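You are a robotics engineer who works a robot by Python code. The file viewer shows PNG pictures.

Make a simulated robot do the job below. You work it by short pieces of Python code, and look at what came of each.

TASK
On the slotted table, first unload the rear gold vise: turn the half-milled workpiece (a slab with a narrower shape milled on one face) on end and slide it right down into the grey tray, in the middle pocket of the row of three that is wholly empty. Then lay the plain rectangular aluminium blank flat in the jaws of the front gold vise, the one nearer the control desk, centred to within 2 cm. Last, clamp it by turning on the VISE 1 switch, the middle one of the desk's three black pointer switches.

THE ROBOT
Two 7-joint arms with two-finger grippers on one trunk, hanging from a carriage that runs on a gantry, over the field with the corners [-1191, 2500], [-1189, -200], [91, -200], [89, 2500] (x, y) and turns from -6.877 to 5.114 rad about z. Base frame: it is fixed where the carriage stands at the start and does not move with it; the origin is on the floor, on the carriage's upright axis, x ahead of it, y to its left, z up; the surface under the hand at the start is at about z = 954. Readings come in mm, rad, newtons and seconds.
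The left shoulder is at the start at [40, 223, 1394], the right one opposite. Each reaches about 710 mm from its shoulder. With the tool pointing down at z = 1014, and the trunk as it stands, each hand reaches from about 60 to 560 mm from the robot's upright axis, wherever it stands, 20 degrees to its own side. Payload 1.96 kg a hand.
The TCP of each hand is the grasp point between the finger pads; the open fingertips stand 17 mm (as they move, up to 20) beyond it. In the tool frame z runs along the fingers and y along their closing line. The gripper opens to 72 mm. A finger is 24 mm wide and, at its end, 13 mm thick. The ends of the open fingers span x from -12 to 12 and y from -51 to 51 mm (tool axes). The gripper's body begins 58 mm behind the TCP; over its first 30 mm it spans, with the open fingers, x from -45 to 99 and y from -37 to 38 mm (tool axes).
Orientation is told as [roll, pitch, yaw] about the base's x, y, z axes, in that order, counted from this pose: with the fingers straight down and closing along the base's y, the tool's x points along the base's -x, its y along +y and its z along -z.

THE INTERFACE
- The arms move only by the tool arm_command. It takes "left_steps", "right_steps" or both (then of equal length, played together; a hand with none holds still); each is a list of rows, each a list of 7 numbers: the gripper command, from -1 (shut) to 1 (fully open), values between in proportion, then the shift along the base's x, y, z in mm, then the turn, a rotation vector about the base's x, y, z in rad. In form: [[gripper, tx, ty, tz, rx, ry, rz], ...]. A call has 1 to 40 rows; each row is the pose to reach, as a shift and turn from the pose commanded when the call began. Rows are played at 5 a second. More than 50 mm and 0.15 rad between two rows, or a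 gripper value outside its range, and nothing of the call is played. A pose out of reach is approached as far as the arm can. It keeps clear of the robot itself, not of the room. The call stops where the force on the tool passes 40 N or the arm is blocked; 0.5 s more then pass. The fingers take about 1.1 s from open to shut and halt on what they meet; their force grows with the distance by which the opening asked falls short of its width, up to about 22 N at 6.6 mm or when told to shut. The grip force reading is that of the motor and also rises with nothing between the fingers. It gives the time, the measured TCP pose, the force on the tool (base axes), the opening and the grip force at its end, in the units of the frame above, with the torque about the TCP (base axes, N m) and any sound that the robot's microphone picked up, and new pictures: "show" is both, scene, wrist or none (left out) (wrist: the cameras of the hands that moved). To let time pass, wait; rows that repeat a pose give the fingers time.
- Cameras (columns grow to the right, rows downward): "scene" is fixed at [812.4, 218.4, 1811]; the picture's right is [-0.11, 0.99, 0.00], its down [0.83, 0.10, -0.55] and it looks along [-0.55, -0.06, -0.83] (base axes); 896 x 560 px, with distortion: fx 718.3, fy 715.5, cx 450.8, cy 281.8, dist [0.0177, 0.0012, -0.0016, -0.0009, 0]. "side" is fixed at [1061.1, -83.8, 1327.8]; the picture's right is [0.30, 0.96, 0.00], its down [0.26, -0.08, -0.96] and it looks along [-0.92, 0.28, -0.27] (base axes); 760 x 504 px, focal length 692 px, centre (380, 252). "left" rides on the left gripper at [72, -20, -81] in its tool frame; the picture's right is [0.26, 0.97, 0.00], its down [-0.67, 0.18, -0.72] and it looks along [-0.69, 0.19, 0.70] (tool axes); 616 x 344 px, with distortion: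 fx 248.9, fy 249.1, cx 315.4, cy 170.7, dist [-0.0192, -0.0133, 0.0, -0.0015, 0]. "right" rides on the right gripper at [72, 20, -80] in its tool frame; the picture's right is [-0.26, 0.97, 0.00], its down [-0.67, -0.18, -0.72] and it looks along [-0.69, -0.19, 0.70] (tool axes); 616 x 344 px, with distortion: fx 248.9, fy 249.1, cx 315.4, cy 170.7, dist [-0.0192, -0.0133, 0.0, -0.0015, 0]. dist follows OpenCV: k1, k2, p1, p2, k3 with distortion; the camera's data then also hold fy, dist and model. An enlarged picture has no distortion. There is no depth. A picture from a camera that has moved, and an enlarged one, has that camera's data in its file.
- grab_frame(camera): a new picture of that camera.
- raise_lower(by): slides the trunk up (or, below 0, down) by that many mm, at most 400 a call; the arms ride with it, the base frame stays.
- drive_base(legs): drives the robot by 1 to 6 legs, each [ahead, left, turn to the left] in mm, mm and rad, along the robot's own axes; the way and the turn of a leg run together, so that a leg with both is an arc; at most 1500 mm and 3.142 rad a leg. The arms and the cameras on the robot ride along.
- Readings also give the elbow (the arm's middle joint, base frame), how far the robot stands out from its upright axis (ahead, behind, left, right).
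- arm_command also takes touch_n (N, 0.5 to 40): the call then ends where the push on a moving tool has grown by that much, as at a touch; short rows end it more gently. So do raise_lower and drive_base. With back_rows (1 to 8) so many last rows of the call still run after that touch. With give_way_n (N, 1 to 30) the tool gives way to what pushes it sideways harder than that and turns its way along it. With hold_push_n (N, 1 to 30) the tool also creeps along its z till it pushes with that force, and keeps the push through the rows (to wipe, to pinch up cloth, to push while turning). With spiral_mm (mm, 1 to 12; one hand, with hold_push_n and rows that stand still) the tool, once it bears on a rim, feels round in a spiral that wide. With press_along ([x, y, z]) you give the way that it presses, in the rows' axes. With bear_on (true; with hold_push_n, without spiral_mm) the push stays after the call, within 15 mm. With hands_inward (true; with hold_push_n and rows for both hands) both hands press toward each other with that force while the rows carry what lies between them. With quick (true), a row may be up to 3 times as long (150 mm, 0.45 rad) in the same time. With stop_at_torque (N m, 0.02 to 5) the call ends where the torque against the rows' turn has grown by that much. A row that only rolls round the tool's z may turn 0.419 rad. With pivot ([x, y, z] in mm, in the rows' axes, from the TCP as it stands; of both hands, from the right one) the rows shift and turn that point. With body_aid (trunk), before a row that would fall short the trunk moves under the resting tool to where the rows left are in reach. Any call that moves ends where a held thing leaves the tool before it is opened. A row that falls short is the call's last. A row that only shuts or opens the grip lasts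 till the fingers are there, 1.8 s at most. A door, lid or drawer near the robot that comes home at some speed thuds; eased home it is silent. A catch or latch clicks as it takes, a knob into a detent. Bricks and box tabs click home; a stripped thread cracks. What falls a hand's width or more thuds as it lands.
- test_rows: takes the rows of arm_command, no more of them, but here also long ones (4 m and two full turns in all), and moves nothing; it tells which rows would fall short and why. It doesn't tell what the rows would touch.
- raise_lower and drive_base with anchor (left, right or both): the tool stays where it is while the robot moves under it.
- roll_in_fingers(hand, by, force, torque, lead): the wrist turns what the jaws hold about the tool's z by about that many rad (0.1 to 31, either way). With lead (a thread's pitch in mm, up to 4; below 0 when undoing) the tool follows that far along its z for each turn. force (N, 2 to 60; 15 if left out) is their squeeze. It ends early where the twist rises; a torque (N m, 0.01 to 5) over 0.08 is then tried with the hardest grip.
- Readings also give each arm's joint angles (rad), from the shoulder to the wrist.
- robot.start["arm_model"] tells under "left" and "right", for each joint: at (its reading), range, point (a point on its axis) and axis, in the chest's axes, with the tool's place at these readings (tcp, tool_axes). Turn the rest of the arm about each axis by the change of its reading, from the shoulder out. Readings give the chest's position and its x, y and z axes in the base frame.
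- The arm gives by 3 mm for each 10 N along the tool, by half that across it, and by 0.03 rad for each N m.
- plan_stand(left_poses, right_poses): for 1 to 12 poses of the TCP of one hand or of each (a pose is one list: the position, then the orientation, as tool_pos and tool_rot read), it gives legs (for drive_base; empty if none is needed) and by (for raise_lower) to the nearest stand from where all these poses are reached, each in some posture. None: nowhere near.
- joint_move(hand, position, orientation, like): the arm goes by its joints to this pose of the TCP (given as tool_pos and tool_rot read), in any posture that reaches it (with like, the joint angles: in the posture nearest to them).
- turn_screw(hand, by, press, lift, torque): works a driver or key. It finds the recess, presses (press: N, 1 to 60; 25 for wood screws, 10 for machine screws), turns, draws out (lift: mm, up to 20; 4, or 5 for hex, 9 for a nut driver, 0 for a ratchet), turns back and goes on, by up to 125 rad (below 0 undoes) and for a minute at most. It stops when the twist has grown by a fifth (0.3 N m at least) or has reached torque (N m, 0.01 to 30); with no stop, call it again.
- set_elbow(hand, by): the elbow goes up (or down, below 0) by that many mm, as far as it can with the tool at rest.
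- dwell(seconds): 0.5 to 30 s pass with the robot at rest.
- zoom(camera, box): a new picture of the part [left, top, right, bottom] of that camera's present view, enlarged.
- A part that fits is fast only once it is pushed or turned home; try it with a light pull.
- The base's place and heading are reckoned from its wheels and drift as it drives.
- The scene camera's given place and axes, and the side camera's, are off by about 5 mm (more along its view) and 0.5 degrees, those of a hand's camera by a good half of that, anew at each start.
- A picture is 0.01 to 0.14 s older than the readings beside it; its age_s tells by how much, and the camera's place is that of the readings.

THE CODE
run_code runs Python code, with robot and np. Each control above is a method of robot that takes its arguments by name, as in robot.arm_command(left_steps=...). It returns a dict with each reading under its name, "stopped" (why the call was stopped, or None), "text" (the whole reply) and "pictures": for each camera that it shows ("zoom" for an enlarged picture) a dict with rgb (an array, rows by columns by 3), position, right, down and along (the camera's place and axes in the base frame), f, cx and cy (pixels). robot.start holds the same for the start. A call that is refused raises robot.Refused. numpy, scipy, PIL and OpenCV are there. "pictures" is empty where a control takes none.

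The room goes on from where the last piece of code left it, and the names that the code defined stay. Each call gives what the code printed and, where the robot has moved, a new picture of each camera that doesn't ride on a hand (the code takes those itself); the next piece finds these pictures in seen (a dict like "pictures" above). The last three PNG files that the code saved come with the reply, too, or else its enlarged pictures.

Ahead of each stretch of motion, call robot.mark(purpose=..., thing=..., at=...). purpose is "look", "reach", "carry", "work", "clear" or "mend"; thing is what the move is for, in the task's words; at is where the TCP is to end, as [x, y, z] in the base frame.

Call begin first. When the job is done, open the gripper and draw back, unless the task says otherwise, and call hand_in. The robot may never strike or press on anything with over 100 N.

Request:
begin()

```text
The code runs in /workdir/runs/start0.
time: 0.0
left_tool_pos: [315.7, 400.7, 1314.7]
left_tool_rot: [0.002, -0.001, 0.0]
left_wrist_force: [0.0, -0.1, 0.1]
left_ft_torque: [0.04, 0.02, 0.01]
left_finger_gap: 72.0
left_finger_force: 0.0
left_joint angles: [2.639, -0.106, -0.956, 1.941, -0.726, -0.831, -0.295]
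left_elbow: [177.0, 213.8, 1615.1]
right_tool_pos: [253.3, 18.7, 1319.5]
right_tool_rot: [0.001, 0.0, -0.001]
right_wrist_force: [-0.6, -0.1, 0.3]
right_ft_torque: [0.06, 0.01, -0.01]
right_finger_gap: 72.1
right_finger_force: 0.0
right_joint angles: [2.576, 0.01, 1.281, 1.943, 0.86, -0.824, 0.522]
right_elbow: [185.7, -199.7, 1609.1]
trunk travel left (down, up): [-717.0, 123.0]
robot x, y, heading: [-2.4, 2.7, -0.001]
stands out: [361.0, 94.0, 452.0, 280.0]
chest position: [-0.3, -0.4, 1393.0]
chest axes: [[1.0, 0.0, 0.0], [0.0, 1.0, 0.0], [0.0, 0.0, 1.0]]
at 0 s; pictures: scene, side
```

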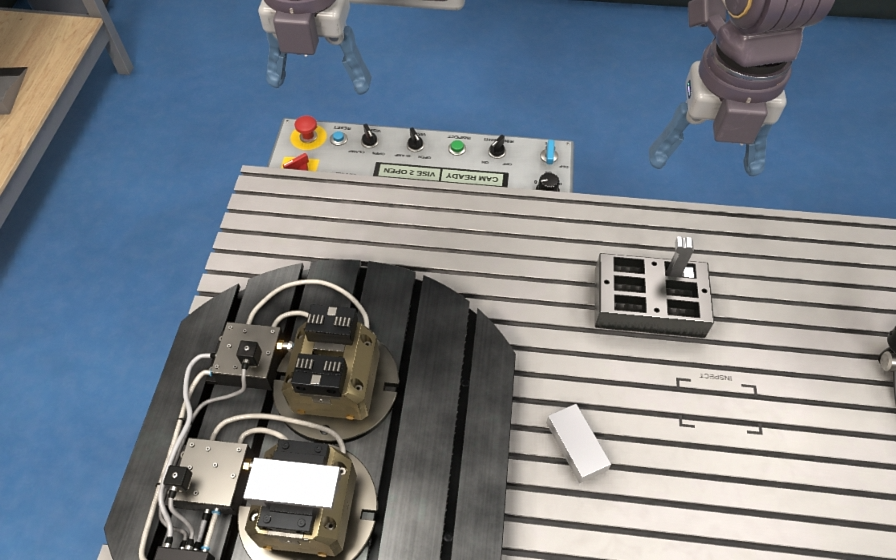

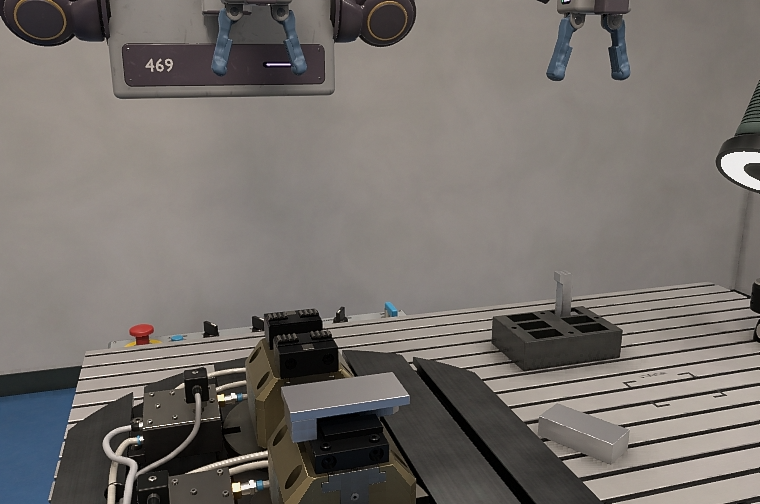

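```python
from PIL import Image
print(robot.start.keys())
print(robot.start['arm_model'])
for k,v in robot.start['pictures'].items(): print(k,{a:b for a,b in v.items() if a!='rgb'})
Z={}
def zm(cam,box,name):
    r=robot.zoom(camera=cam,box=box); p=r['pictures']['zoom']; Z[name]=p
    Image.fromarray(p['rgb']).save(name+'.png'); print(name,p['rgb'].shape,{a:b for a,b in p.items() if a!='rgb'}); return p
zm('scene',[220,420,380,560],'a')
zm('side',[260,350,440,490],'b')
zm('scene',[580,220,730,350],'c')
```

```text
dict_keys(['stopped', 'text', 'time', 'left_tool_pos', 'left_tool_rot', 'left_wrist_force', 'left_ft_torque', 'left_finger_gap', 'left_finger_force', 'left_joint angles', 'left_elbow', 'right_tool_pos', 'right_tool_rot', 'right_wrist_force', 'right_ft_torque', 'right_finger_gap', 'right_finger_force', 'right_joint angles', 'right_elbow', 'trunk travel left (down, up)', 'robot x, y, heading', 'stands out', 'chest position', 'chest axes', 'pictures', 'arm_model'])
{'left': {'at': [2.63841, -0.10612, -0.95609, 1.9415, -0.72571, -0.83095, -0.29461], 'range': [[-1.15192, 2.96706], [-0.40143, 2.56563], [-2.56563, 2.56563], [0.03491, 2.51327], [-1.46608, 1.46608], [-2.00713, 2.00713], [-3.00197, 3.00197]], 'point': [[40.0, 157.9, 0.0], [40.0, 222.7, 0.0], [77.5, 214.4, 68.1], [180.1, 217.6, 221.4], [266.6, 385.4, 139.1], [315.7, 400.3, 92.3], [315.7, 400.3, 37.3]], 'axis': [[0.0, -1.0, 0.0], [-0.8761, 0.0, 0.4822], [-0.4795, 0.1058, -0.8711], [-0.6863, 0.5735, 0.4474], [0.6451, 0.1956, 0.7387], [0.2903, -0.9569, -0.0001], [0.0, -0.0001, 1.0]], 'slides': [False, False, False, False, False, False, False], 'tcp': [315.7, 400.3, -80.7], 'tool_axes': [[-1.0, 0.0, 0.0], [0.0, 1.0, 0.0001], [0.0, 0.0001, -1.0]]}, 'right': {'at': [2.5768, 0.0103, 1.28107, 1.94238, 0.8608, -0.82449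, 0.52255], 'range': [[-1.15192, 2.96706], [-0.40143, 2.56563], [-2.56563, 2.56563], [0.03491, 2.51327], [-1.46608, 1.46608], [-2.00713, 2.00713], [-3.00197, 3.00197]], 'point': [[40.0, -157.9, 0.0], [40.0, -222.7, 0.0], [81.8, -223.5, 66.1], [186.3, -198.8, 216.1], [209.9, -6.4, 146.5], [254.0, 19.1, 99.4], [254.0, 19.2, 44.4]], 'axis': [[0.0, -1.0, 0.0], [0.8447, 0.0, -0.5352], [0.5352, -0.0103, 0.8447], [-0.8079, 0.2856, 0.5154], [-0.5882, -0.3383, -0.7345], [0.4998, -0.8662, -0.0012], [-0.0002, 0.0013, -1.0]], 'slides': [False, False, False, False, False, False, False], 'tcp': [254.0, 19.3, -73.6], 'tool_axes': [[-1.0, -0.0007, 0.0002], [-0.0007, 1.0, 0.0013], [-0.0002, 0.0013, -1.0]]}}
scene {'position': array([ 812.4,  218.4, 1811. ]), 'right': array([-0.1141,  0.9935,  0.    ]), 'down': array([ 0.8284,  0.0952, -0.5519]), 'along': array([-0.5483, -0.063 , -0.8339]), 'f': 718.3, 'cx': 450.8, 'cy': 281.8, 'fy': 715.5, 'dist': array([ 0.0177,  0.0012, -0.0016, -0.0009,  0.    ]), 'model': 'radial', 'age_s': 0.102}
right {'position': array([ 181.9,   39.5, 1401.2]), 'right': array([0.2616, 0.9652, 0.0025]), 'down': array([ 0.6738, -0.1844,  0.7155]), 'along': array([ 0.6911, -0.1855, -0.6986]), 'f': 248.9, 'cx': 315.4, 'cy': 170.7, 'fy': 249.1, 'dist': array([-0.0192, -0.0133,  0.    , -0.0015,  0.    ]), 'model': 'radial', 'age_s': 0.108}
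left {'position': array([ 243.8,  379.5, 1394. ]), 'right': array([-2.641e-01,  9.645e-01, -2.000e-04]), 'down': array([0.6739, 0.1847, 0.7153]), 'along': array([ 0.69  ,  0.1888, -0.6988]), 'f': 248.9, 'cx': 315.4, 'cy': 170.7, 'fy': 249.1, 'dist': array([-0.0192, -0.0133,  0.    , -0.0015,  0.    ]), 'model': 'radial', 'age_s': 0.093}
side {'position': array([1061.1,  -83.8, 1327.8]), 'right': array([0.2955, 0.9553, 0.    ]), 'down': array([ 0.2614, -0.0809, -0.9618]), 'along': array([-0.9189,  0.2842, -0.2737]), 'f': 692.4, 'cx': 380.0, 'cy': 252.0, 'age_s': 0.113}
a (563, 896, 3) {'position': array([ 812.4,  218.4, 1811. ]), 'right': array([-0.1141,  0.9935,  0.    ]), 'down': array([ 0.8284,  0.0952, -0.5519]), 'along': array([-0.5483, -0.063 , -0.8339]), 'f': 2880.2, 'cx': 1050.8, 'cy': -555.6, 'age_s': 0.102}
b (504, 760, 3) {'position': array([1061.1,  -83.8, 1327.8]), 'right': array([0.2955, 0.9553, 0.    ]), 'down': array([ 0.2614, -0.0809, -0.9618]), 'along': array([-0.9189,  0.2842, -0.2737]), 'f': 2492.5, 'cx': 488.0, 'cy': -352.8, 'age_s': 0.113}
c (563, 896, 3) {'position': array([ 812.4,  218.4, 1811. ]), 'right': array([-0.1141,  0.9935,  0.    ]), 'down': array([ 0.8284,  0.0952, -0.5519]), 'along': array([-0.5483, -0.063 , -0.8339]), 'f': 3101.3, 'cx': -432.7, 'cy': 267.3, 'age_s': 0.102}
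at 0 s; pictures: a.png, b.png, c.png
```

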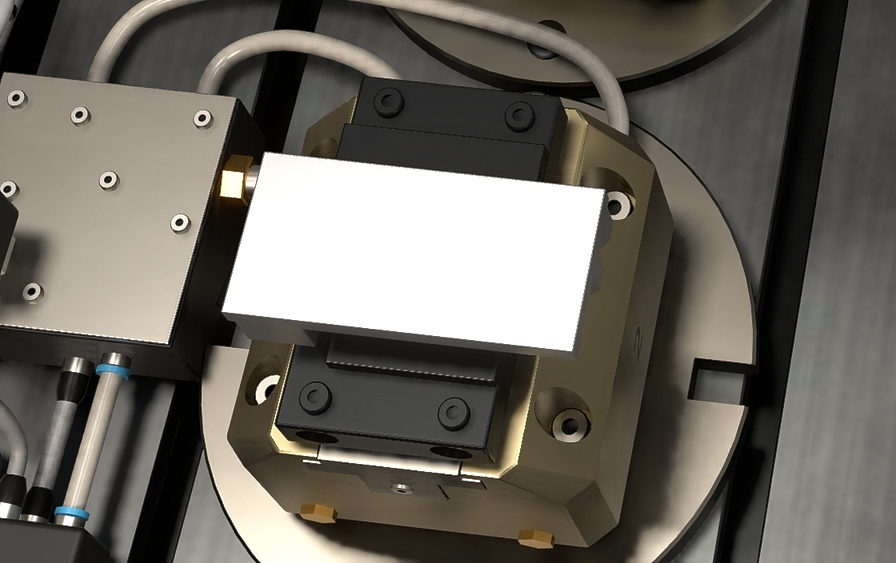

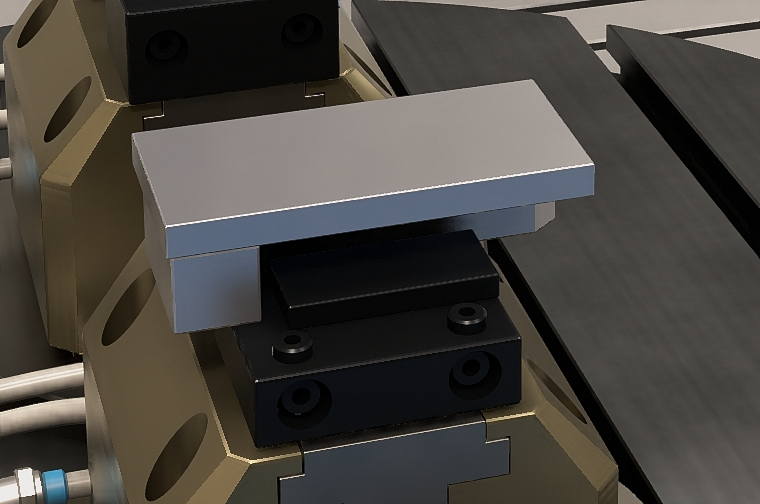

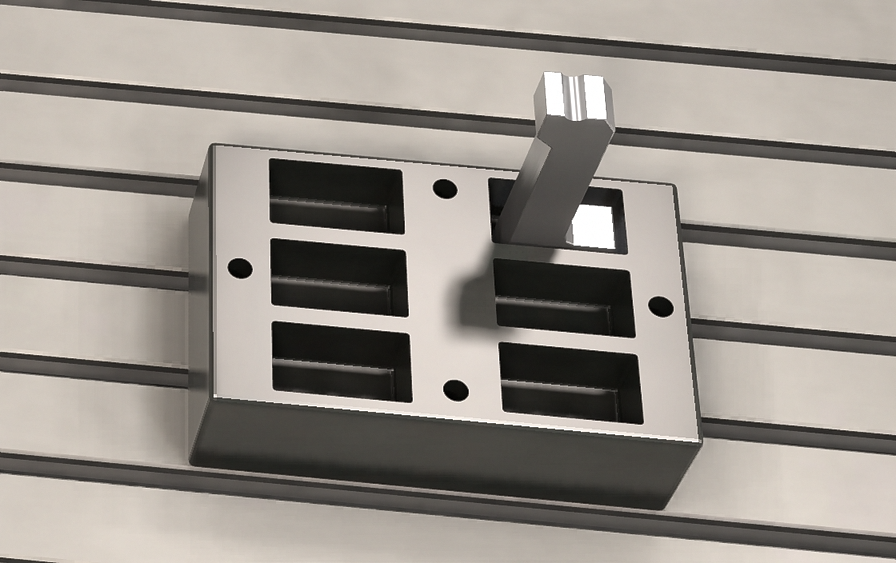

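```python
zm('side',[480,260,640,380],'d')
zm('scene',[260,105,590,205],'e')
zm('scene',[260,290,410,430],'f')
```

```text
d (504, 760, 3) {'position': array([1061.1,  -83.8, 1327.8]), 'right': array([0.2955, 0.9553, 0.    ]), 'down': array([ 0.2614, -0.0809, -0.9618]), 'along': array([-0.9189,  0.2842, -0.2737]), 'f': 2907.9, 'cx': -376.0, 'cy': -33.6, 'age_s': 0.113}
e (563, 896, 3) {'position': array([ 812.4,  218.4, 1811. ]), 'right': array([-0.1141,  0.9935,  0.    ]), 'down': array([ 0.8284,  0.0952, -0.5519]), 'along': array([-0.5483, -0.063 , -0.8339]), 'f': 1953.8, 'cx': 517.5, 'cy': 626.9, 'age_s': 0.102}
f (563, 896, 3) {'position': array([ 812.4,  218.4, 1811. ]), 'right': array([-0.1141,  0.9935,  0.    ]), 'down': array([ 0.8284,  0.0952, -0.5519]), 'along': array([-0.5483, -0.063 , -0.8339]), 'f': 2878.5, 'cx': 911.3, 'cy': -33.1, 'age_s': 0.102}
at 0 s; pictures: d.png, e.png, f.png
```

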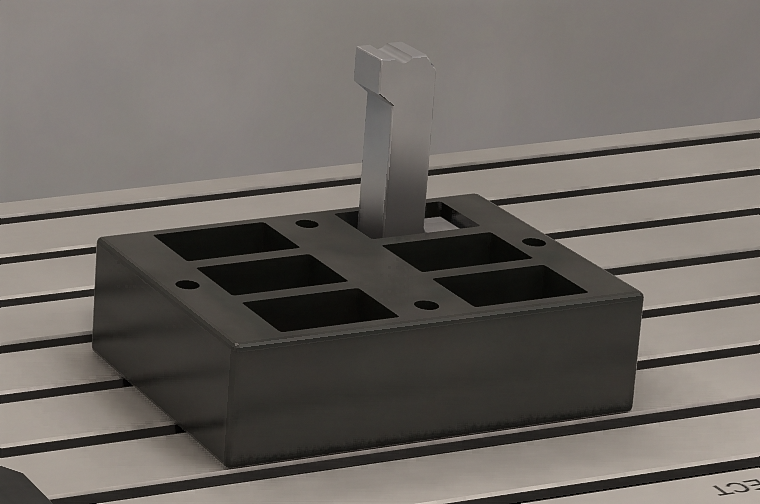

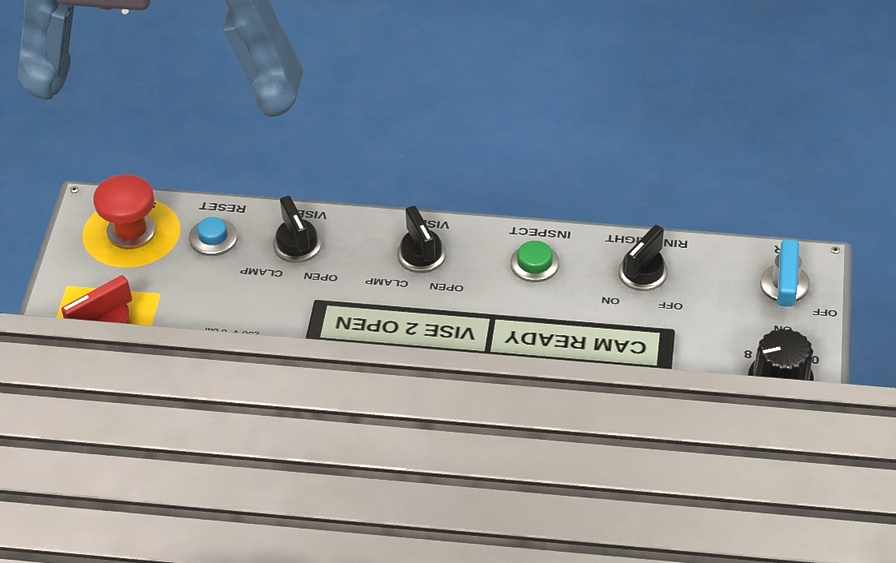

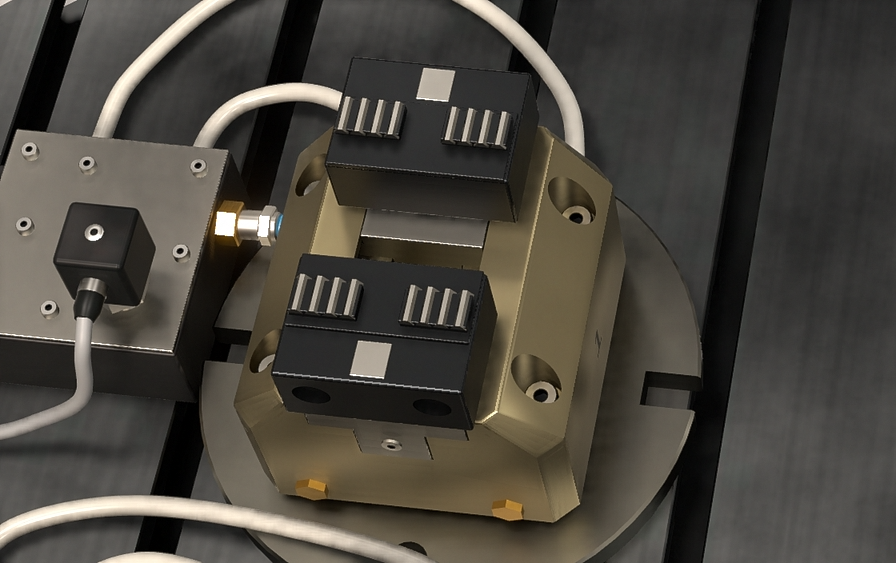

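```python
zm('side',[520,390,650,475],'g')
zm('scene',[520,390,640,495],'h')
zm('side',[235,295,365,395],'i')
```

```text
g (504, 760, 3) {'position': array([1061.1,  -83.8, 1327.8]), 'right': array([0.2955, 0.9553, 0.    ]), 'down': array([ 0.2614, -0.0809, -0.9618]), 'along': array([-0.9189,  0.2842, -0.2737]), 'f': 4047.7, 'cx': -818.5, 'cy': -803.2, 'age_s': 0.113}
h (563, 896, 3) {'position': array([ 812.4,  218.4, 1811. ]), 'right': array([-0.1141,  0.9935,  0.    ]), 'down': array([ 0.8284,  0.0952, -0.5519]), 'along': array([-0.5483, -0.063 , -0.8339]), 'f': 3839.4, 'cx': -242.7, 'cy': -580.8, 'age_s': 0.102}
i (504, 760, 3) {'position': array([1061.1,  -83.8, 1327.8]), 'right': array([0.2955, 0.9553, 0.    ]), 'down': array([ 0.2614, -0.0809, -0.9618]), 'along': array([-0.9189,  0.2842, -0.2737]), 'f': 3489.5, 'cx': 783.2, 'cy': -216.7, 'age_s': 0.113}
at 0 s; pictures: g.png, h.png, i.png
```

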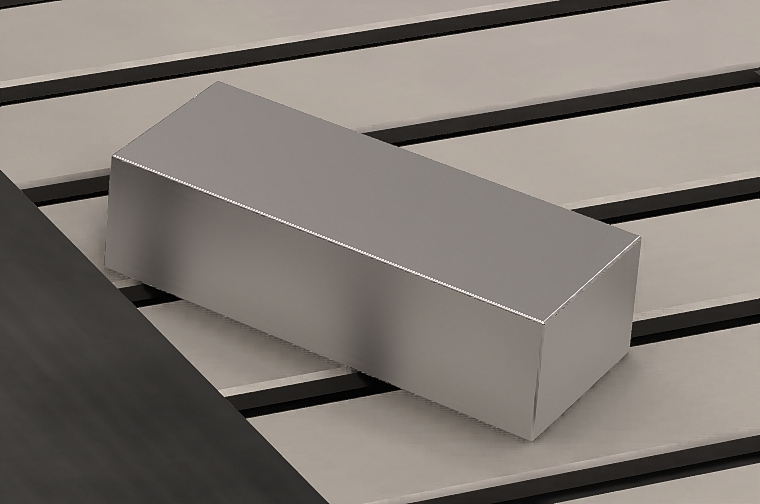

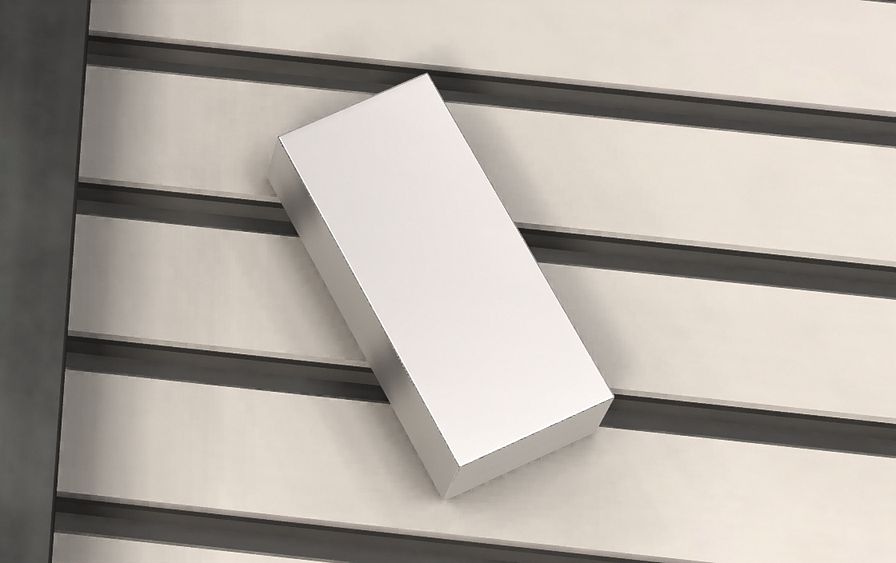

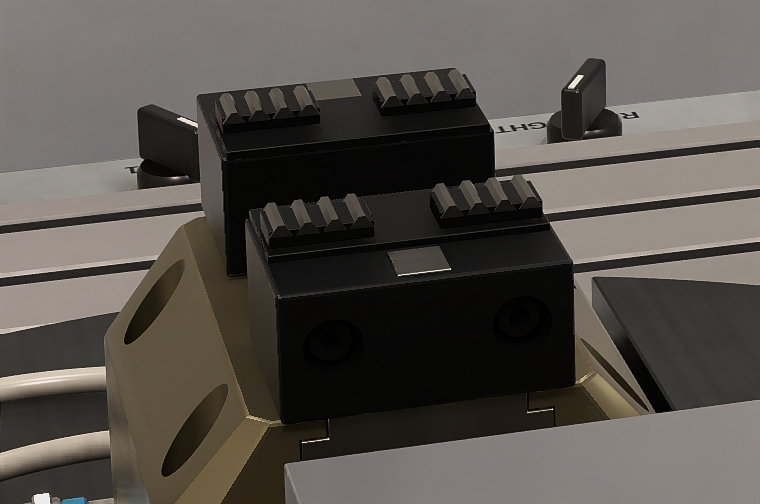

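```python
for c in ['left','right']:
    p=robot.grab_frame(camera=c)['pictures'][c]; Z[c+'0']=p
    Image.fromarray(p['rgb']).resize((1232,688),Image.LANCZOS).save(c+'0.png')
```

```text
at 0 s; pictures: left0.png, right0.png
```

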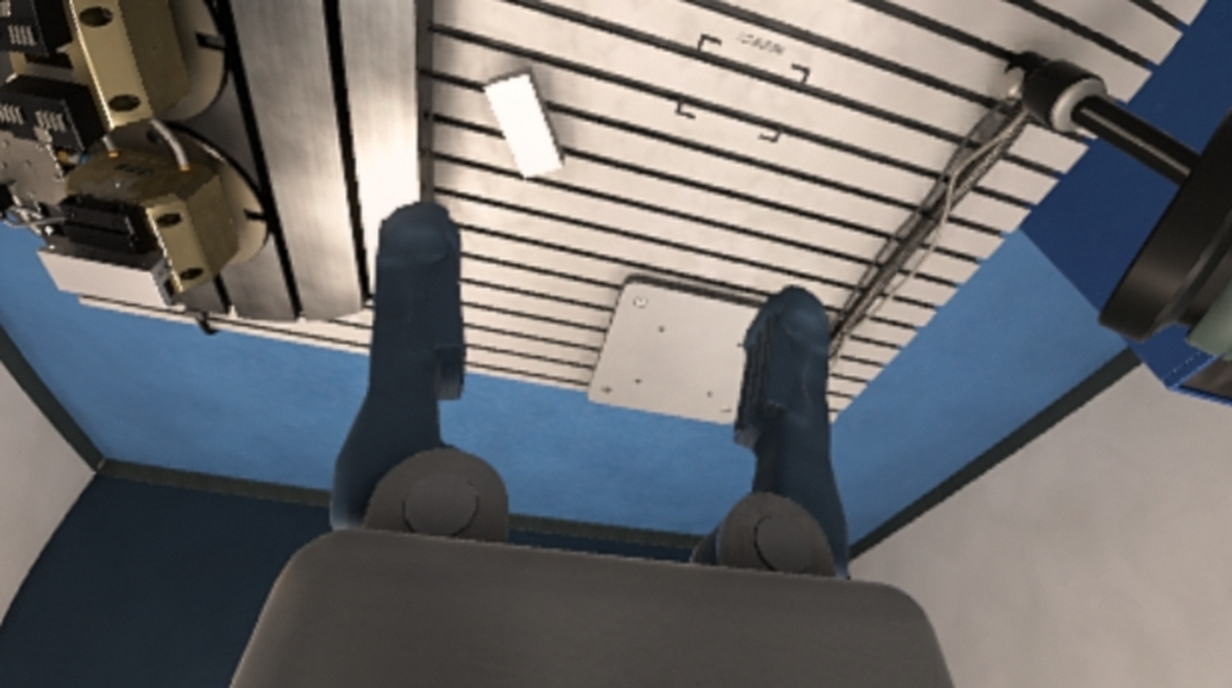

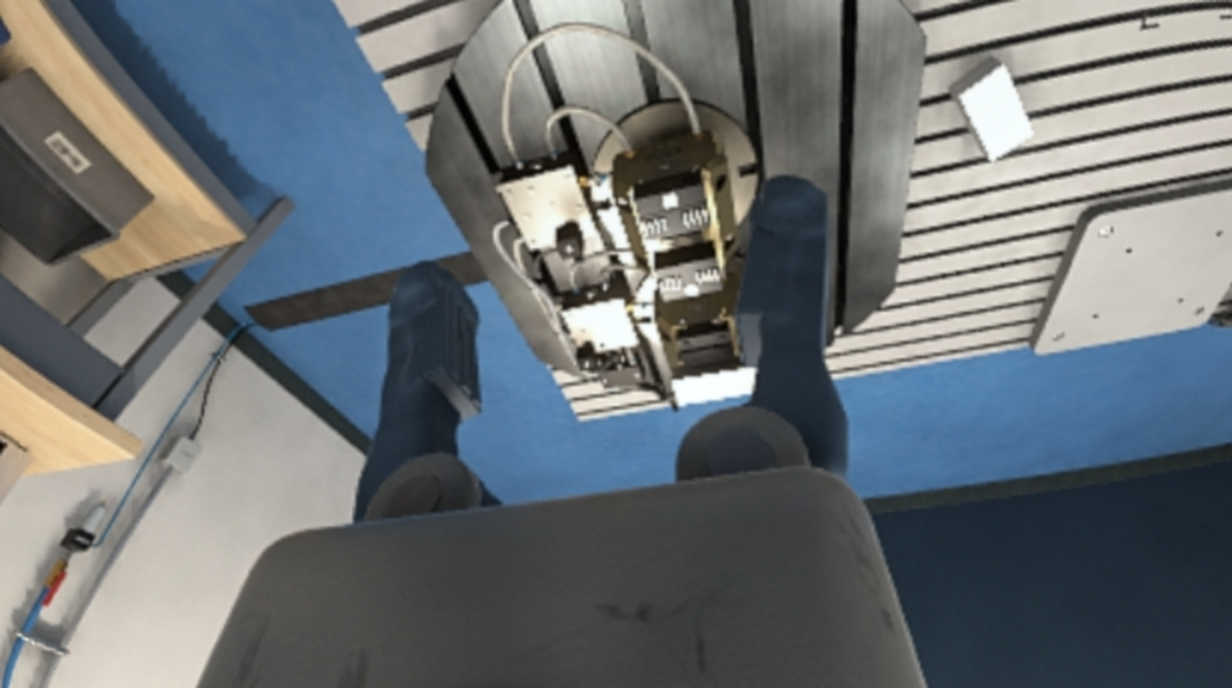

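```python
import cv2
np.set_printoptions(precision=1,suppress=True)
def ray(p,uv):
    u,v=uv
    if 'dist' in p:
        K=np.array([[p['f'],0,p['cx']],[0,p.get('fy',p['f']),p['cy']],[0,0,1]])
        x,y=cv2.undistortPoints(np.array([[[u,v]]],float),K,np.array(p['dist']))[0,0]
    else: x,y=(u-p['cx'])/p['f'],(v-p['cy'])/p['f']
    d=x*p['right']+y*p['down']+p['along']; return np.array(p['position'],float),d/np.linalg.norm(d)
def tri(*obs):
    A=np.zeros((3,3));b=np.zeros(3);R=[]
    for p,uv in obs:
        o,d=ray(Z[p] if isinstance(p,str) else p,uv);M=np.eye(3)-np.outer(d,d);A+=M;b+=M@o;R.append((o,M))
    X=np.linalg.solve(A,b);return X,[round(float(np.linalg.norm(M@(X-o))),1) for o,M in R]
def onz(p,uv,z):
    o,d=ray(Z[p] if isinstance(p,str) else p,uv);return o+d*(z-o[2])/d[2]
def proj(p,X):
    p=Z[p] if isinstance(p,str) else p
    d=np.array(X,float)-p['position'];x,y,z=d@p['right'],d@p['down'],d@p['along']
    if 'dist' in p:
        K=np.array([[p['f'],0,p['cx']],[0,p.get('fy',p['f']),p['cy']],[0,0,1]])
        return cv2.projectPoints(np.array([[x,y,z]]),np.zeros(3),np.zeros(3),K,np.array(p['dist']))[0][0,0]
    return np.array([p['cx']+p['f']*x/z,p['cy']+p['f']*y/z])
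print('wp')
for a,b in [((264,153),(132,133)),((606,189),(532,80)),((574,351),(594,164)),((223,312),(166,227))]: print(tri(('a',a),('b',b)))
print('tray')
for a,b in [((211,143),(97,238)),((678,184),(476,194)),((701,442),(643,293)),((213,398),(233,346)),((190,465),(226,466)),((665,510),(632,411))]: print(tri(('c',a),('d',b)))
print('pocket')
for a,b in [((271,238),(197,267)),((406,250),(310,254)),((409,317),(348,281)),((272,305),(230,296))]: print(tri(('c',a),('d',b)))
print('part top')
for a,b in [((545,72),(357,46)),((604,76),(402,42)),((546,115),(380,60))]: print(tri(('c',a),('d',b)))
print('blank')
for a,b in [((279,137),(113,156)),((428,73),(219,82)),((614,397),(640,237)),((461,466),(544,323)),((446,499),(533,441))]: print(tri(('h',a),('g',b)))
print('vise1')
for a,b in [((352,57),(197,95)),((533,73),(459,68)),((510,181),(492,124)),((327,165),(224,156)),((302,254),(247,211)),((273,373),(277,297)),((463,392),(572,262))]: print(tri(('f',a),('i',b)))
```

```text
wp
(array([ 577.5,  -14.3, 1083.2]), [0.7, 0.7])
(array([ 576.5,   75.8, 1082.2]), [0.6, 0.6])
(array([ 618.3,   75.9, 1082.2]), [0.4, 0.4])
(array([ 618.9,  -14.1, 1082.6]), [0.4, 0.4])
tray
(array([169.2, 368.8, 945.9]), [2.4, 2.4])
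(array([167.7, 527.1, 944.8]), [2.5, 2.5])
(array([270.5, 526.2, 945.1]), [2.8, 2.8])
(array([271.1, 369. , 945.4]), [1.7, 1.7])
(array([271.7, 368.8, 902.4]), [1.8, 1.8])
(array([270.2, 527.4, 900.4]), [2.3, 2.3])
pocket
(array([207.2, 388.7, 946.8]), [2.5, 2.5])
(array([206.6, 433.8, 946.2]), [2.6, 2.6])
(array([233.1, 433.7, 946.1]), [2.3, 2.3])
(array([233. , 388.5, 945.8]), [1.8, 1.8])
part top
(array([ 178.5,  464.3, 1012.6]), [2.6, 2.6])
(array([ 177.7,  483.3, 1012.1]), [2.7, 2.7])
(array([ 195.7,  463.5, 1012.6]), [2.5, 2.5])
blank
(array([426.9, 304.3, 925.4]), [1.4, 1.4])
(array([405.7, 340.7, 925.1]), [1.7, 1.7])
(array([483.3, 385.7, 924.7]), [1.3, 1.3])
(array([504.1, 349.8, 924.7]), [1.2, 1.2])
(array([504. , 350.1, 899.9]), [1.2, 1.2])
vise1
(array([ 376.7,   -0.9, 1068.2]), [1.6, 1.6])
(array([ 375.8,   54.6, 1067.7]), [1.6, 1.6])
(array([ 413.5,   54.2, 1068.8]), [0.7, 0.7])
(array([ 414.4,   -0.3, 1068.9]), [1.0, 1.0])
(array([ 444.6,   -0.5, 1069.5]), [1.1, 1.1])
(array([ 481.7,   -0.7, 1067.7]), [0.9, 0.9])
(array([ 481.3,   53.8, 1067.2]), [1.0, 1.0])
at 0 s; pictures: none, as the robot has not moved
```

```python
zm('side',[325,365,435,450],'j')
zm('left',[0,70,130,170],'k')
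zm('right',[290,70,400,215],'l')
```

```text
j (504, 760, 3) {'position': array([1061.1,  -83.8, 1327.8]), 'right': array([0.3, 1. , 0. ]), 'down': array([ 0.3, -0.1, -1. ]), 'along': array([-0.9,  0.3, -0.3]), 'f': 4105.3, 'cx': 380.0, 'cy': -670.0, 'age_s': 0.113}
k (346, 616, 3) {'position': array([ 243.8,  379.5, 1394. ]), 'right': array([-0.3,  1. , -0. ]), 'down': array([0.7, 0.2, 0.7]), 'along': array([ 0.7,  0.2, -0.7]), 'f': 775.8, 'cx': 1145.2, 'cy': 348.7, 'age_s': 0.093}
l (346, 616, 3) {'position': array([ 181.9,   39.5, 1401.2]), 'right': array([0.3, 1. , 0. ]), 'down': array([ 0.7, -0.2,  0.7]), 'along': array([ 0.7, -0.2, -0.7]), 'f': 591.3, 'cx': 236.8, 'cy': 240.7, 'age_s': 0.108}
at 0 s; pictures: j.png, k.png, l.png
```

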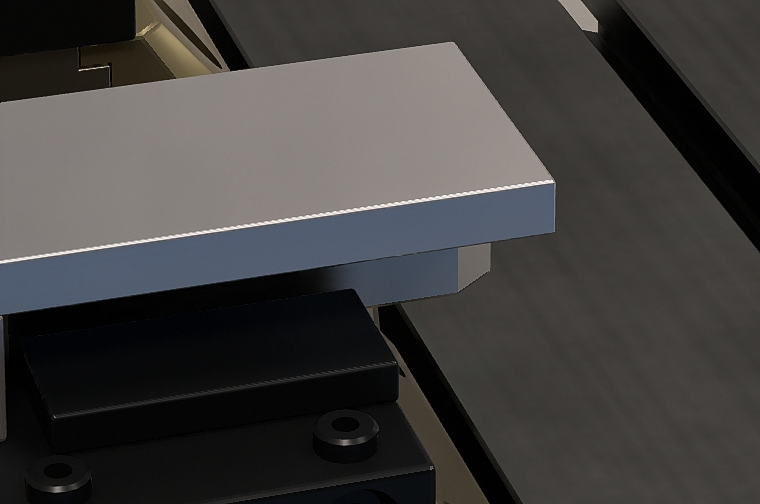

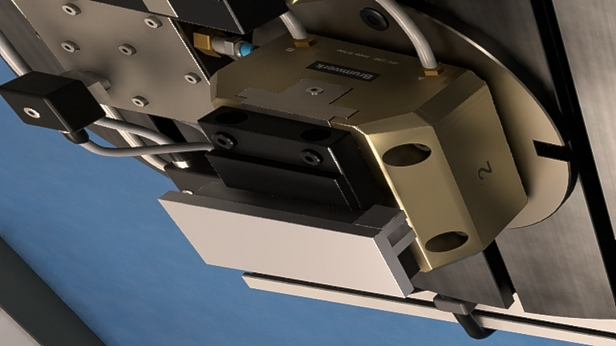

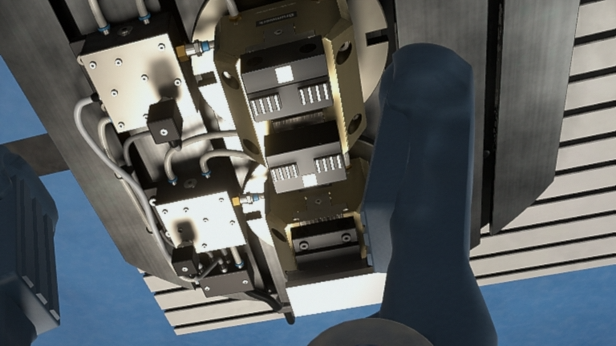

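```python
zm('scene',[595,250,665,320],'m')
zm('side',[495,305,575,350],'n')
zm('scene',[380,115,450,170],'o')
```

```text
m (563, 896, 3) {'position': array([ 812.4,  218.4, 1811. ]), 'right': array([-0.1,  1. ,  0. ]), 'down': array([ 0.8,  0.1, -0.6]), 'along': array([-0.5, -0.1, -0.8]), 'f': 5750.5, 'cx': -986.1, 'cy': 255.2, 'age_s': 0.102}
n (504, 760, 3) {'position': array([1061.1,  -83.8, 1327.8]), 'right': array([0.3, 1. , 0. ]), 'down': array([ 0.3, -0.1, -1. ]), 'along': array([-0.9,  0.3, -0.3]), 'f': 6577.5, 'cx': -1092.5, 'cy': -465.2, 'age_s': 0.113}
o (563, 896, 3) {'position': array([ 812.4,  218.4, 1811. ]), 'right': array([-0.1,  1. ,  0. ]), 'down': array([ 0.8,  0.1, -0.6]), 'along': array([-0.5, -0.1, -0.8]), 'f': 7349.2, 'cx': 813.5, 'cy': 1710.0, 'age_s': 0.102}
at 0 s; pictures: m.png, n.png, o.png
```

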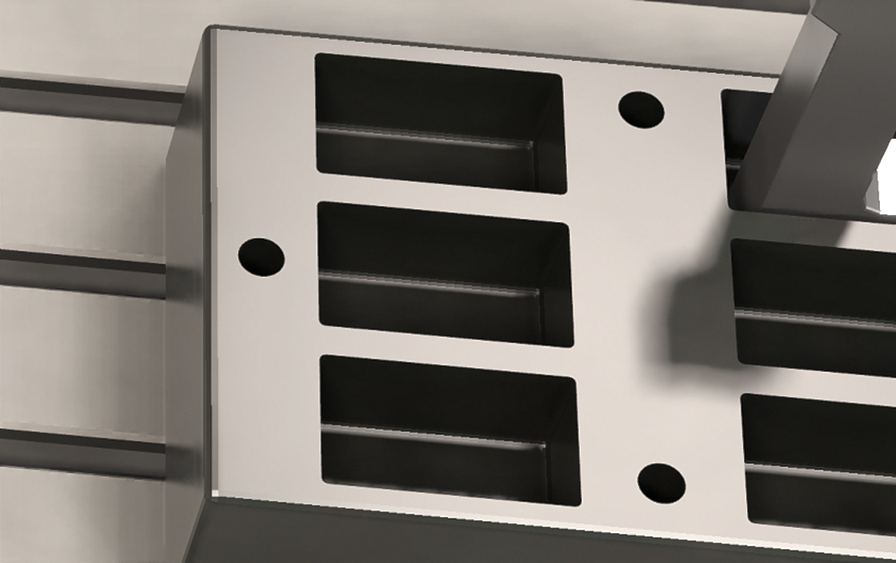

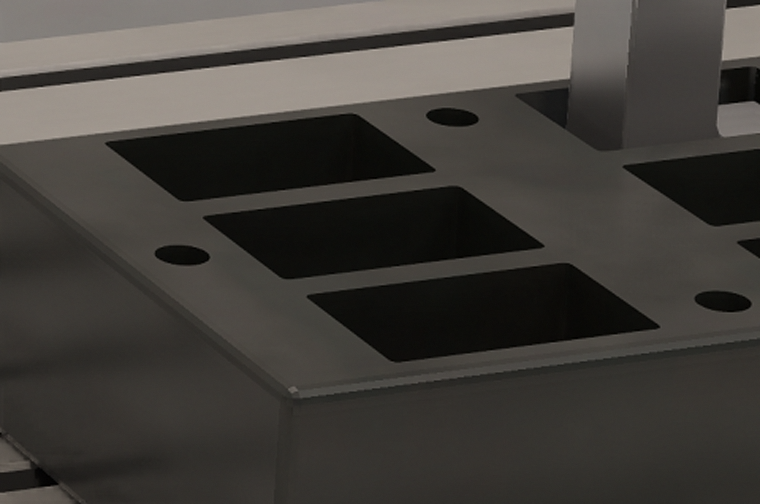

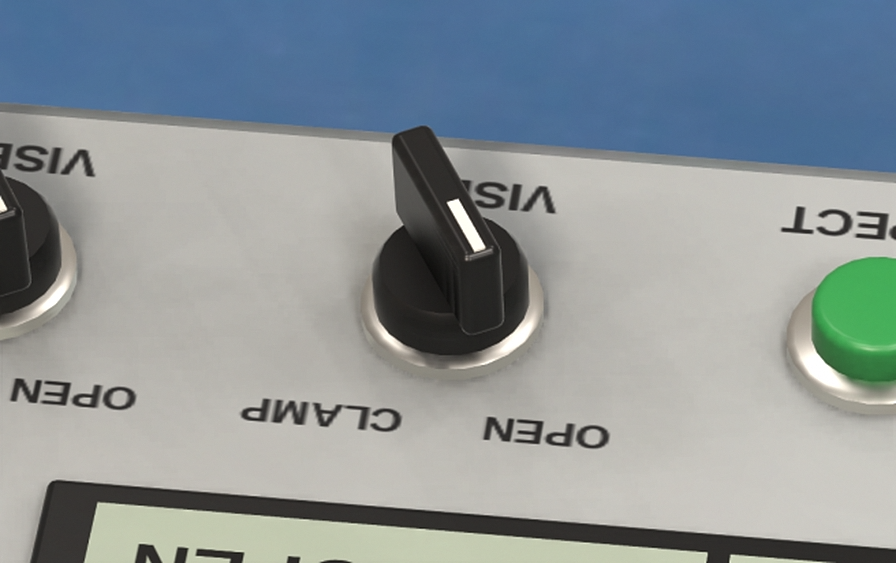

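```python
def zm(cam,box,name,up=1):
    r=robot.zoom(camera=cam,box=[int(round(b)) for b in box]); p=r['pictures']['zoom']; p=dict(p); p['cam']=cam; Z[name]=p
    im=Image.fromarray(p['rgb'])
    if up!=1: im=im.resize((im.width*up,im.height*up),Image.BICUBIC)
    im.save(name+'.png'); return p
for n in 'acefhmo': Z[n]=dict(Z[n],cam='scene')
for n in 'bdgijn': Z[n]=dict(Z[n],cam='side')
Z['k']=dict(Z['k'],cam='left');Z['l']=dict(Z['l'],cam='right')
zm('left',[215,30,315,95],'p',2)
zm('right',[450,22,545,87],'q',2)
zm('right',[295,85,385,160],'r',2)
```

```text
at 0 s; pictures: p.png, q.png, r.png
```

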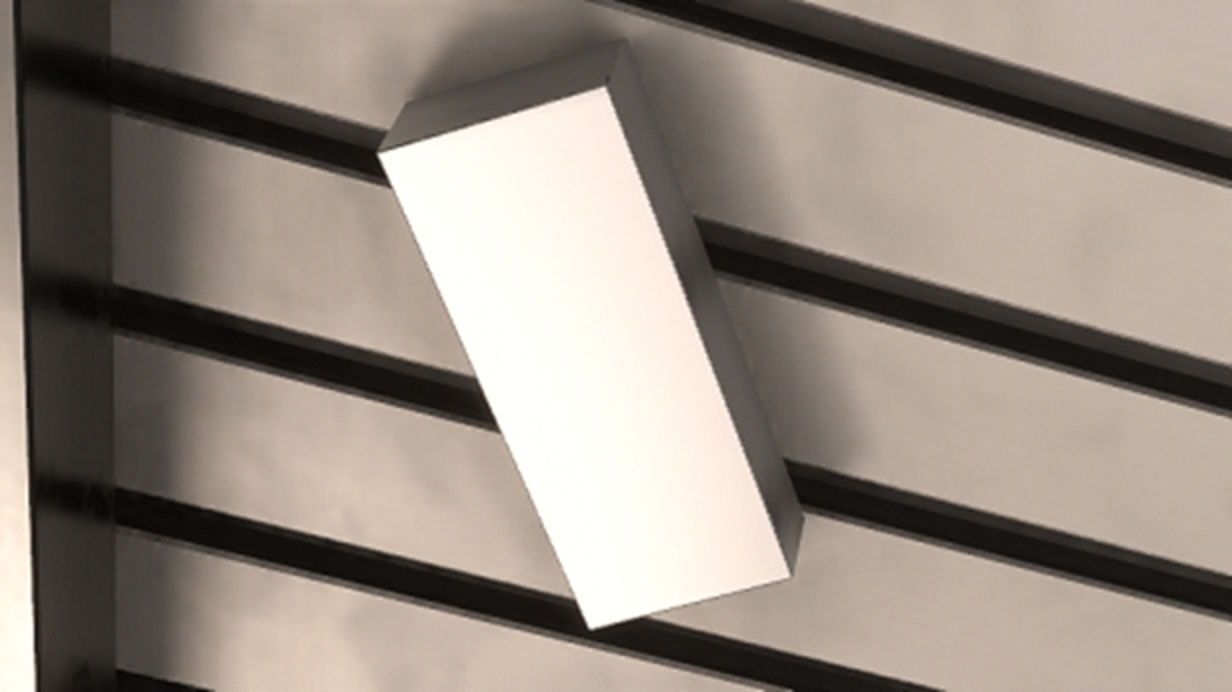

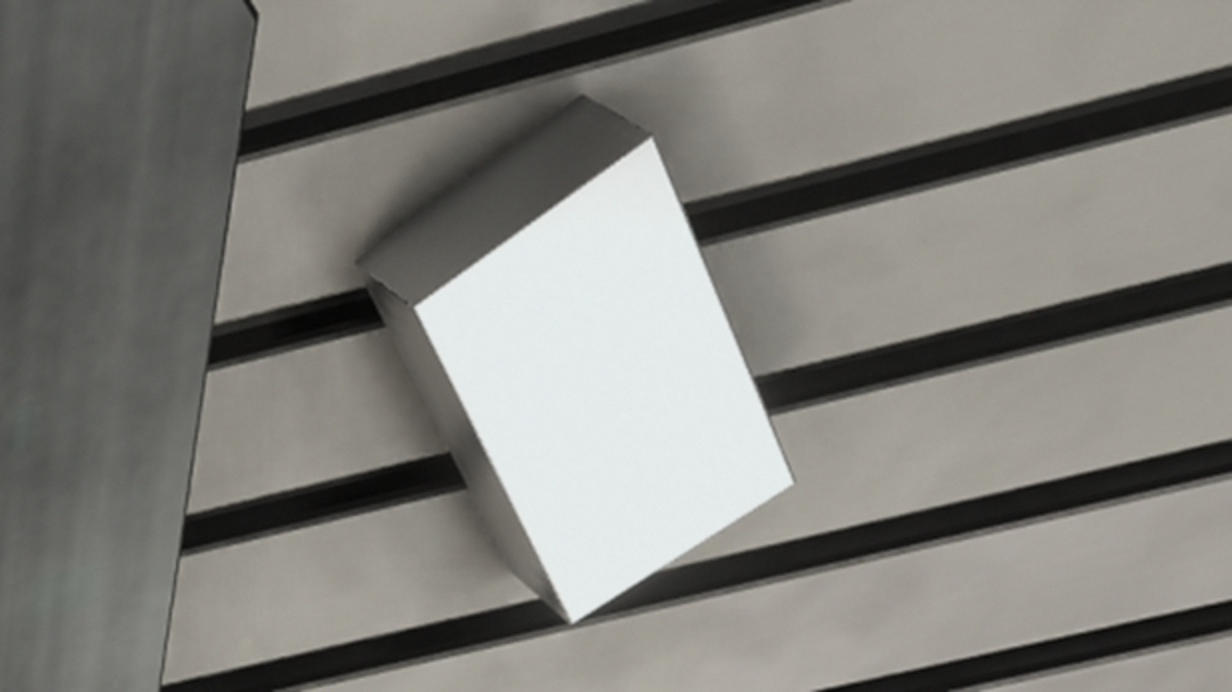

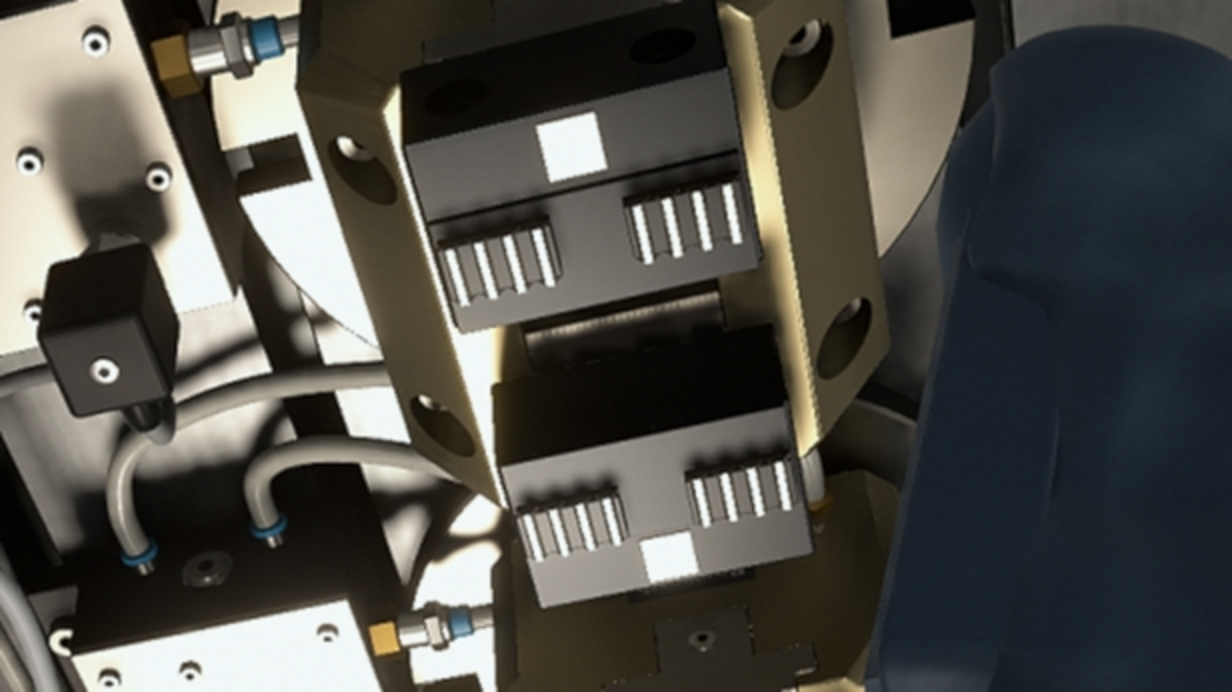

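```python
from scipy.optimize import least_squares
from scipy.spatial.transform import Rotation as Ro
CAMS=['scene','side','left','right']
COR={c:np.zeros(6) for c in CAMS}
def cp(p,cor=None):
    p=Z[p] if isinstance(p,str) else p
    c=(cor or COR)[p['cam']]
    M=np.array([p['right'],p['down'],p['along']]).T
    U,_,Vt=np.linalg.svd(M);M=U@Vt
    M2=M@Ro.from_rotvec(c[3:]).as_matrix()
    q=dict(p);q['position']=p['position']+M@c[:3];q['right'],q['down'],q['along']=M2.T
    return q
OBS=[]
def ob(name,**k):
    for pic,uv in k.items(): OBS.append((name,pic,np.array(uv,float)))
h=lambda u,v:(u/2,v/2)
ob('w0',a=(264,153),b=(132,133),k=(158,200));ob('w1',a=(606,189),b=(532,80),k=(374,238));ob('w2',a=(574,351),b=(594,164),k=(407,298));ob('w3',a=(223,312),b=(166,227),k=(206,263))
ob('b0',h=(279,137),g=(113,156),p=h(378,153),q=h(414,306));ob('b1',h=(428,73),g=(219,82),p=h(607,86),q=h(653,137))
ob('b2',h=(614,397),g=(640,237),p=h(790,576),q=h(794,483));ob('b3',h=(461,466),g=(544,323),p=h(590,630),q=h(572,623));ob('b3f',h=(446,499),g=(533,441))
ob('th0',m=(261,257),n=(182,255));ob('th1',m=(641,110),n=(452,117));ob('th2',m=(661.5,483),n=(723,301));ob('th3',c=(660.5,307),d=(534,242))
ob('tf0',c=(190,465),d=(226,466));ob('tf1',c=(665,510),d=(632,411))
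ob('sq0',f=(435.5,84.5),i=(333,89),r=h(572,146));ob('sq1',f=(370.5,359),i=(420,260),r=h(669,557))
ob('v0',f=(352,57),i=(197,95),r=h(405,146));ob('v1',f=(533,73),i=(459,68),r=h(727,67));ob('v2',f=(510,181),i=(492,124),r=h(761,266));ob('v3',f=(327,165),i=(224,156),r=h(462,333))
ob('v4',f=(302,254),i=(247,211),r=h(501,466));ob('v6',f=(463,392),i=(572,262),r=h(813,554));ob('v7',f=(273,373),i=(277,297),r=h(540,608));ob('v5',f=(484,271),r=h(786,406))
LEVEL=[['w0','w1','w2','w3'],['b0','b1','b2','b3'],['th0','th1','th2','th3'],['sq0','sq1'],['v2','v3','v4','v5'],['b3f','tf0','tf1']]
EXTRA=[]
def ba(verbose=True):
    global COR,P
    names=list(dict.fromkeys(o[0] for o in OBS))
    X0=[tri(*[(cp(p),uv) for n2,p,uv in OBS if n2==n])[0] for n in names]
    sig={'scene':[3,3,5,.005,.005,.005],'side':[3,3,5,.005,.005,.005],'left':[1.7,1.7,2.7,.003,.003,.003],'right':[1.7,1.7,2.7,.003,.003,.003]}
    def unpack(x): return {c:x[6*i:6*i+6]*sig[c] for i,c in enumerate(CAMS)},{n:x[24+3*i:27+3*i] for i,n in enumerate(names)}
    def res(x):
        cor,Pn=unpack(x);r=list(x[:24]);C={p:cp(p,cor) for p in set(o[1] for o in OBS)}
        for n,p,uv in OBS:
            q=C[p];d=(Pn[n]-q['position'])@q['along']
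            r+=list((proj(q,Pn[n])-uv)*d/q['f']/(0.3 if q['cam'] in('scene','side') else 0.5))
        for L in LEVEL:
            z=np.array([Pn[n][2] for n in L]);r+=list((z-z.mean())/(0.3 if 'b3f' not in L else 0.8))
        for e in EXTRA: r+=list(np.atleast_1d(e(Pn)))
        return np.array(r)
    s=least_squares(res,np.r_[np.zeros(24),np.ravel(X0)],loss='soft_l1')
    COR,P=unpack(s.x)
    if verbose:
        print('cost',s.cost,len(s.fun))
        for c in CAMS: print(c,COR[c][:3],np.degrees(COR[c][3:]).round(2).tolist())
        for n in names: print(n,P[n])
ba()
def T(**k): return tri(*[(cp(p),uv) for p,uv in k.items()])
```

```text
cost 23.150562625349256 187
scene [-3.4  0.7  5.4] [-0.12, -0.12, 0.23]
side [-3.3  1.7 -1.1] [-0.15, -0.34, -0.1]
left [ 0.7 -1.3 -1.1] [0.09, 0.2, 0.07]
right [ 2.3  2.9 -1.1] [-0.27, 0.01, -0.03]
w0 [ 577.   -20.4 1079.5]
w1 [ 576.4   69.8 1079.2]
w2 [ 618.2   70.  1079.3]
w3 [ 618.3  -20.2 1079.2]
b0 [427.9 297.  922.6]
b1 [407.1 333.  922.6]
b2 [484.5 377.8 922.6]
b3 [505.3 342.1 922.7]
b3f [505.3 342.3 898. ]
th0 [221.6 370.3 942.8]
th1 [181.6 439.4 942.8]
th2 [261.6 439.6 942.8]
th3 [221.8 508.1 942.9]
tf0 [272.8 360.9 898.9]
tf1 [272.5 518.3 898. ]
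sq0 [ 383.    19.9 1064.7]
sq1 [ 474.3   20.  1064.7]
v0 [ 375.9   -7.4 1063.9]
v1 [ 375.6   47.9 1063.8]
v2 [ 413.5   47.3 1065.2]
v3 [ 413.9   -6.7 1064.9]
v4 [ 443.9   -6.9 1065.2]
v6 [ 481.2   47.4 1063.8]
v7 [ 481.2   -7.  1063.8]
v5 [ 443.7   46.5 1065.3]
at 0 s; pictures: none, as the robot has not moved
```

```python
def onp(p,uv,ax,val):
    o,d=ray(cp(p),uv);return o+d*(val-o[ax])/d[ax]
print('slab bottom',onp('j',(554,232),0,618.2),onp('j',(554,181),0,618.2))
print('broad end',onp('b',(175,333),0,616.5),onp('b',(260,320),0,616.5),onp('b',(260,247),0,616.5),onp('b',(171,258),0,616.5))
print('broad corner',T(a=(314,345),b=(260,320)))
print('jaw step',T(a=(328,362),b=(289,309)),T(a=(495,381),b=(498,275)))
print('jaw main',T(a=(276,425),b=(254,381)),T(a=(485,449),b=(521,339)))
zs=T(a=(495,381),b=(498,275))[0][2]
print('step inner',onp('b',(471,230),2,zs),onp('b',(272,262),2,zs),'other step',onp('a',(344,124),2,zs),onp('a',(545,145),2,zs))
print('head',onp('j',(458,293),2,1058),onp('j',(490,272),2,1058))
print('pocket m',[onp('m',uv,2,942.8) for uv in [(318,262),(572,285),(444,212),(446,336)]])
print('pocket n',[onp('n',uv,2,942.8) for uv in [(243,248),(503,216),(330,201),(415,263)]])
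print('floor',onp('m',(440,281),0,208))
print('teeth',T(f=(401,102),i=(296,85),r=h(538,229)),T(f=(393,130),i=(305,95),r=h(551,285)))
print('teeth',T(f=(359,280),i=(353,194),r=h(607,498)),T(f=(352,310),i=(361,206),r=h(617,543)))
print('switch',T(o=(392,135),i=(148,108)),T(o=(428,126),i=(153,103)),T(o=(392,135),i=(137,107)))
print('ring sw',T(e=(634,254),i=(574,82)))
zm('side',[190,295,290,350],'s')
zm('side',[250,370,340,450],'t')
zm('scene',[320,115,430,170],'u')
```

```text
slab bottom [ 618.2   69.8 1072.2] [ 618.2   69.7 1079.3]
broad end [ 616.5  -18.9 1054.2] [ 616.5   -1.4 1054.1] [ 616.5   -1.  1070.7] [ 616.5  -19.1 1071.2]
broad corner (array([ 617.9,   -1.9, 1055.1]), [0.3, 0.3])
jaw step (array([ 622.6,    3.6, 1059.2]), [0.1, 0.1]) (array([ 622.7,   47.5, 1059.6]), [0.0, 0.0])
jaw main (array([ 638.4,   -7. , 1054.2]), [0.1, 0.1]) (array([ 638.4,   47.5, 1053.9]), [0.1, 0.1])
step inner [ 603.3   47.4 1059.6] [ 604.     3.9 1059.6] other step [ 560.3   -7.7 1059.6] [ 560.    47.3 1059.6]
head [ 605.3   61.2 1058. ] [ 601.3   67.  1058. ]
pocket m [array([221.5, 380.5, 942.8]), array([221.5, 425.5, 942.8]), array([208.1, 403.2, 942.8]), array([234.9, 402.9, 942.8])]
pocket n [array([221.9, 380.6, 942.8]), array([221.8, 425.5, 942.8]), array([208.4, 402.8, 942.8]), array([234.9, 402.9, 942.8])]
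floor [208.  407.  920.4]
teeth (array([ 393.1,   11.5, 1070.1]), [0.6, 0.7, 0.1]) (array([ 403.5,   11.6, 1071.6]), [0.7, 0.6, 0.0])
teeth (array([ 452.5,   12. , 1069.9]), [0.5, 0.1, 0.4]) (array([ 462.5,   12.1, 1071.3]), [0.9, 0.4, 0.6])
switch (array([-125.9,   31.9,  869.6]), [2.0, 2.0]) (array([-131.3,   35.9,  868.3]), [0.2, 0.2]) (array([-128.2,   29.9,  868.6]), [0.1, 0.1])
ring sw (array([-100.9,  185. ,  870.8]), [0.3, 0.3])
at 0 s; pictures: s.png, t.png, u.png
```

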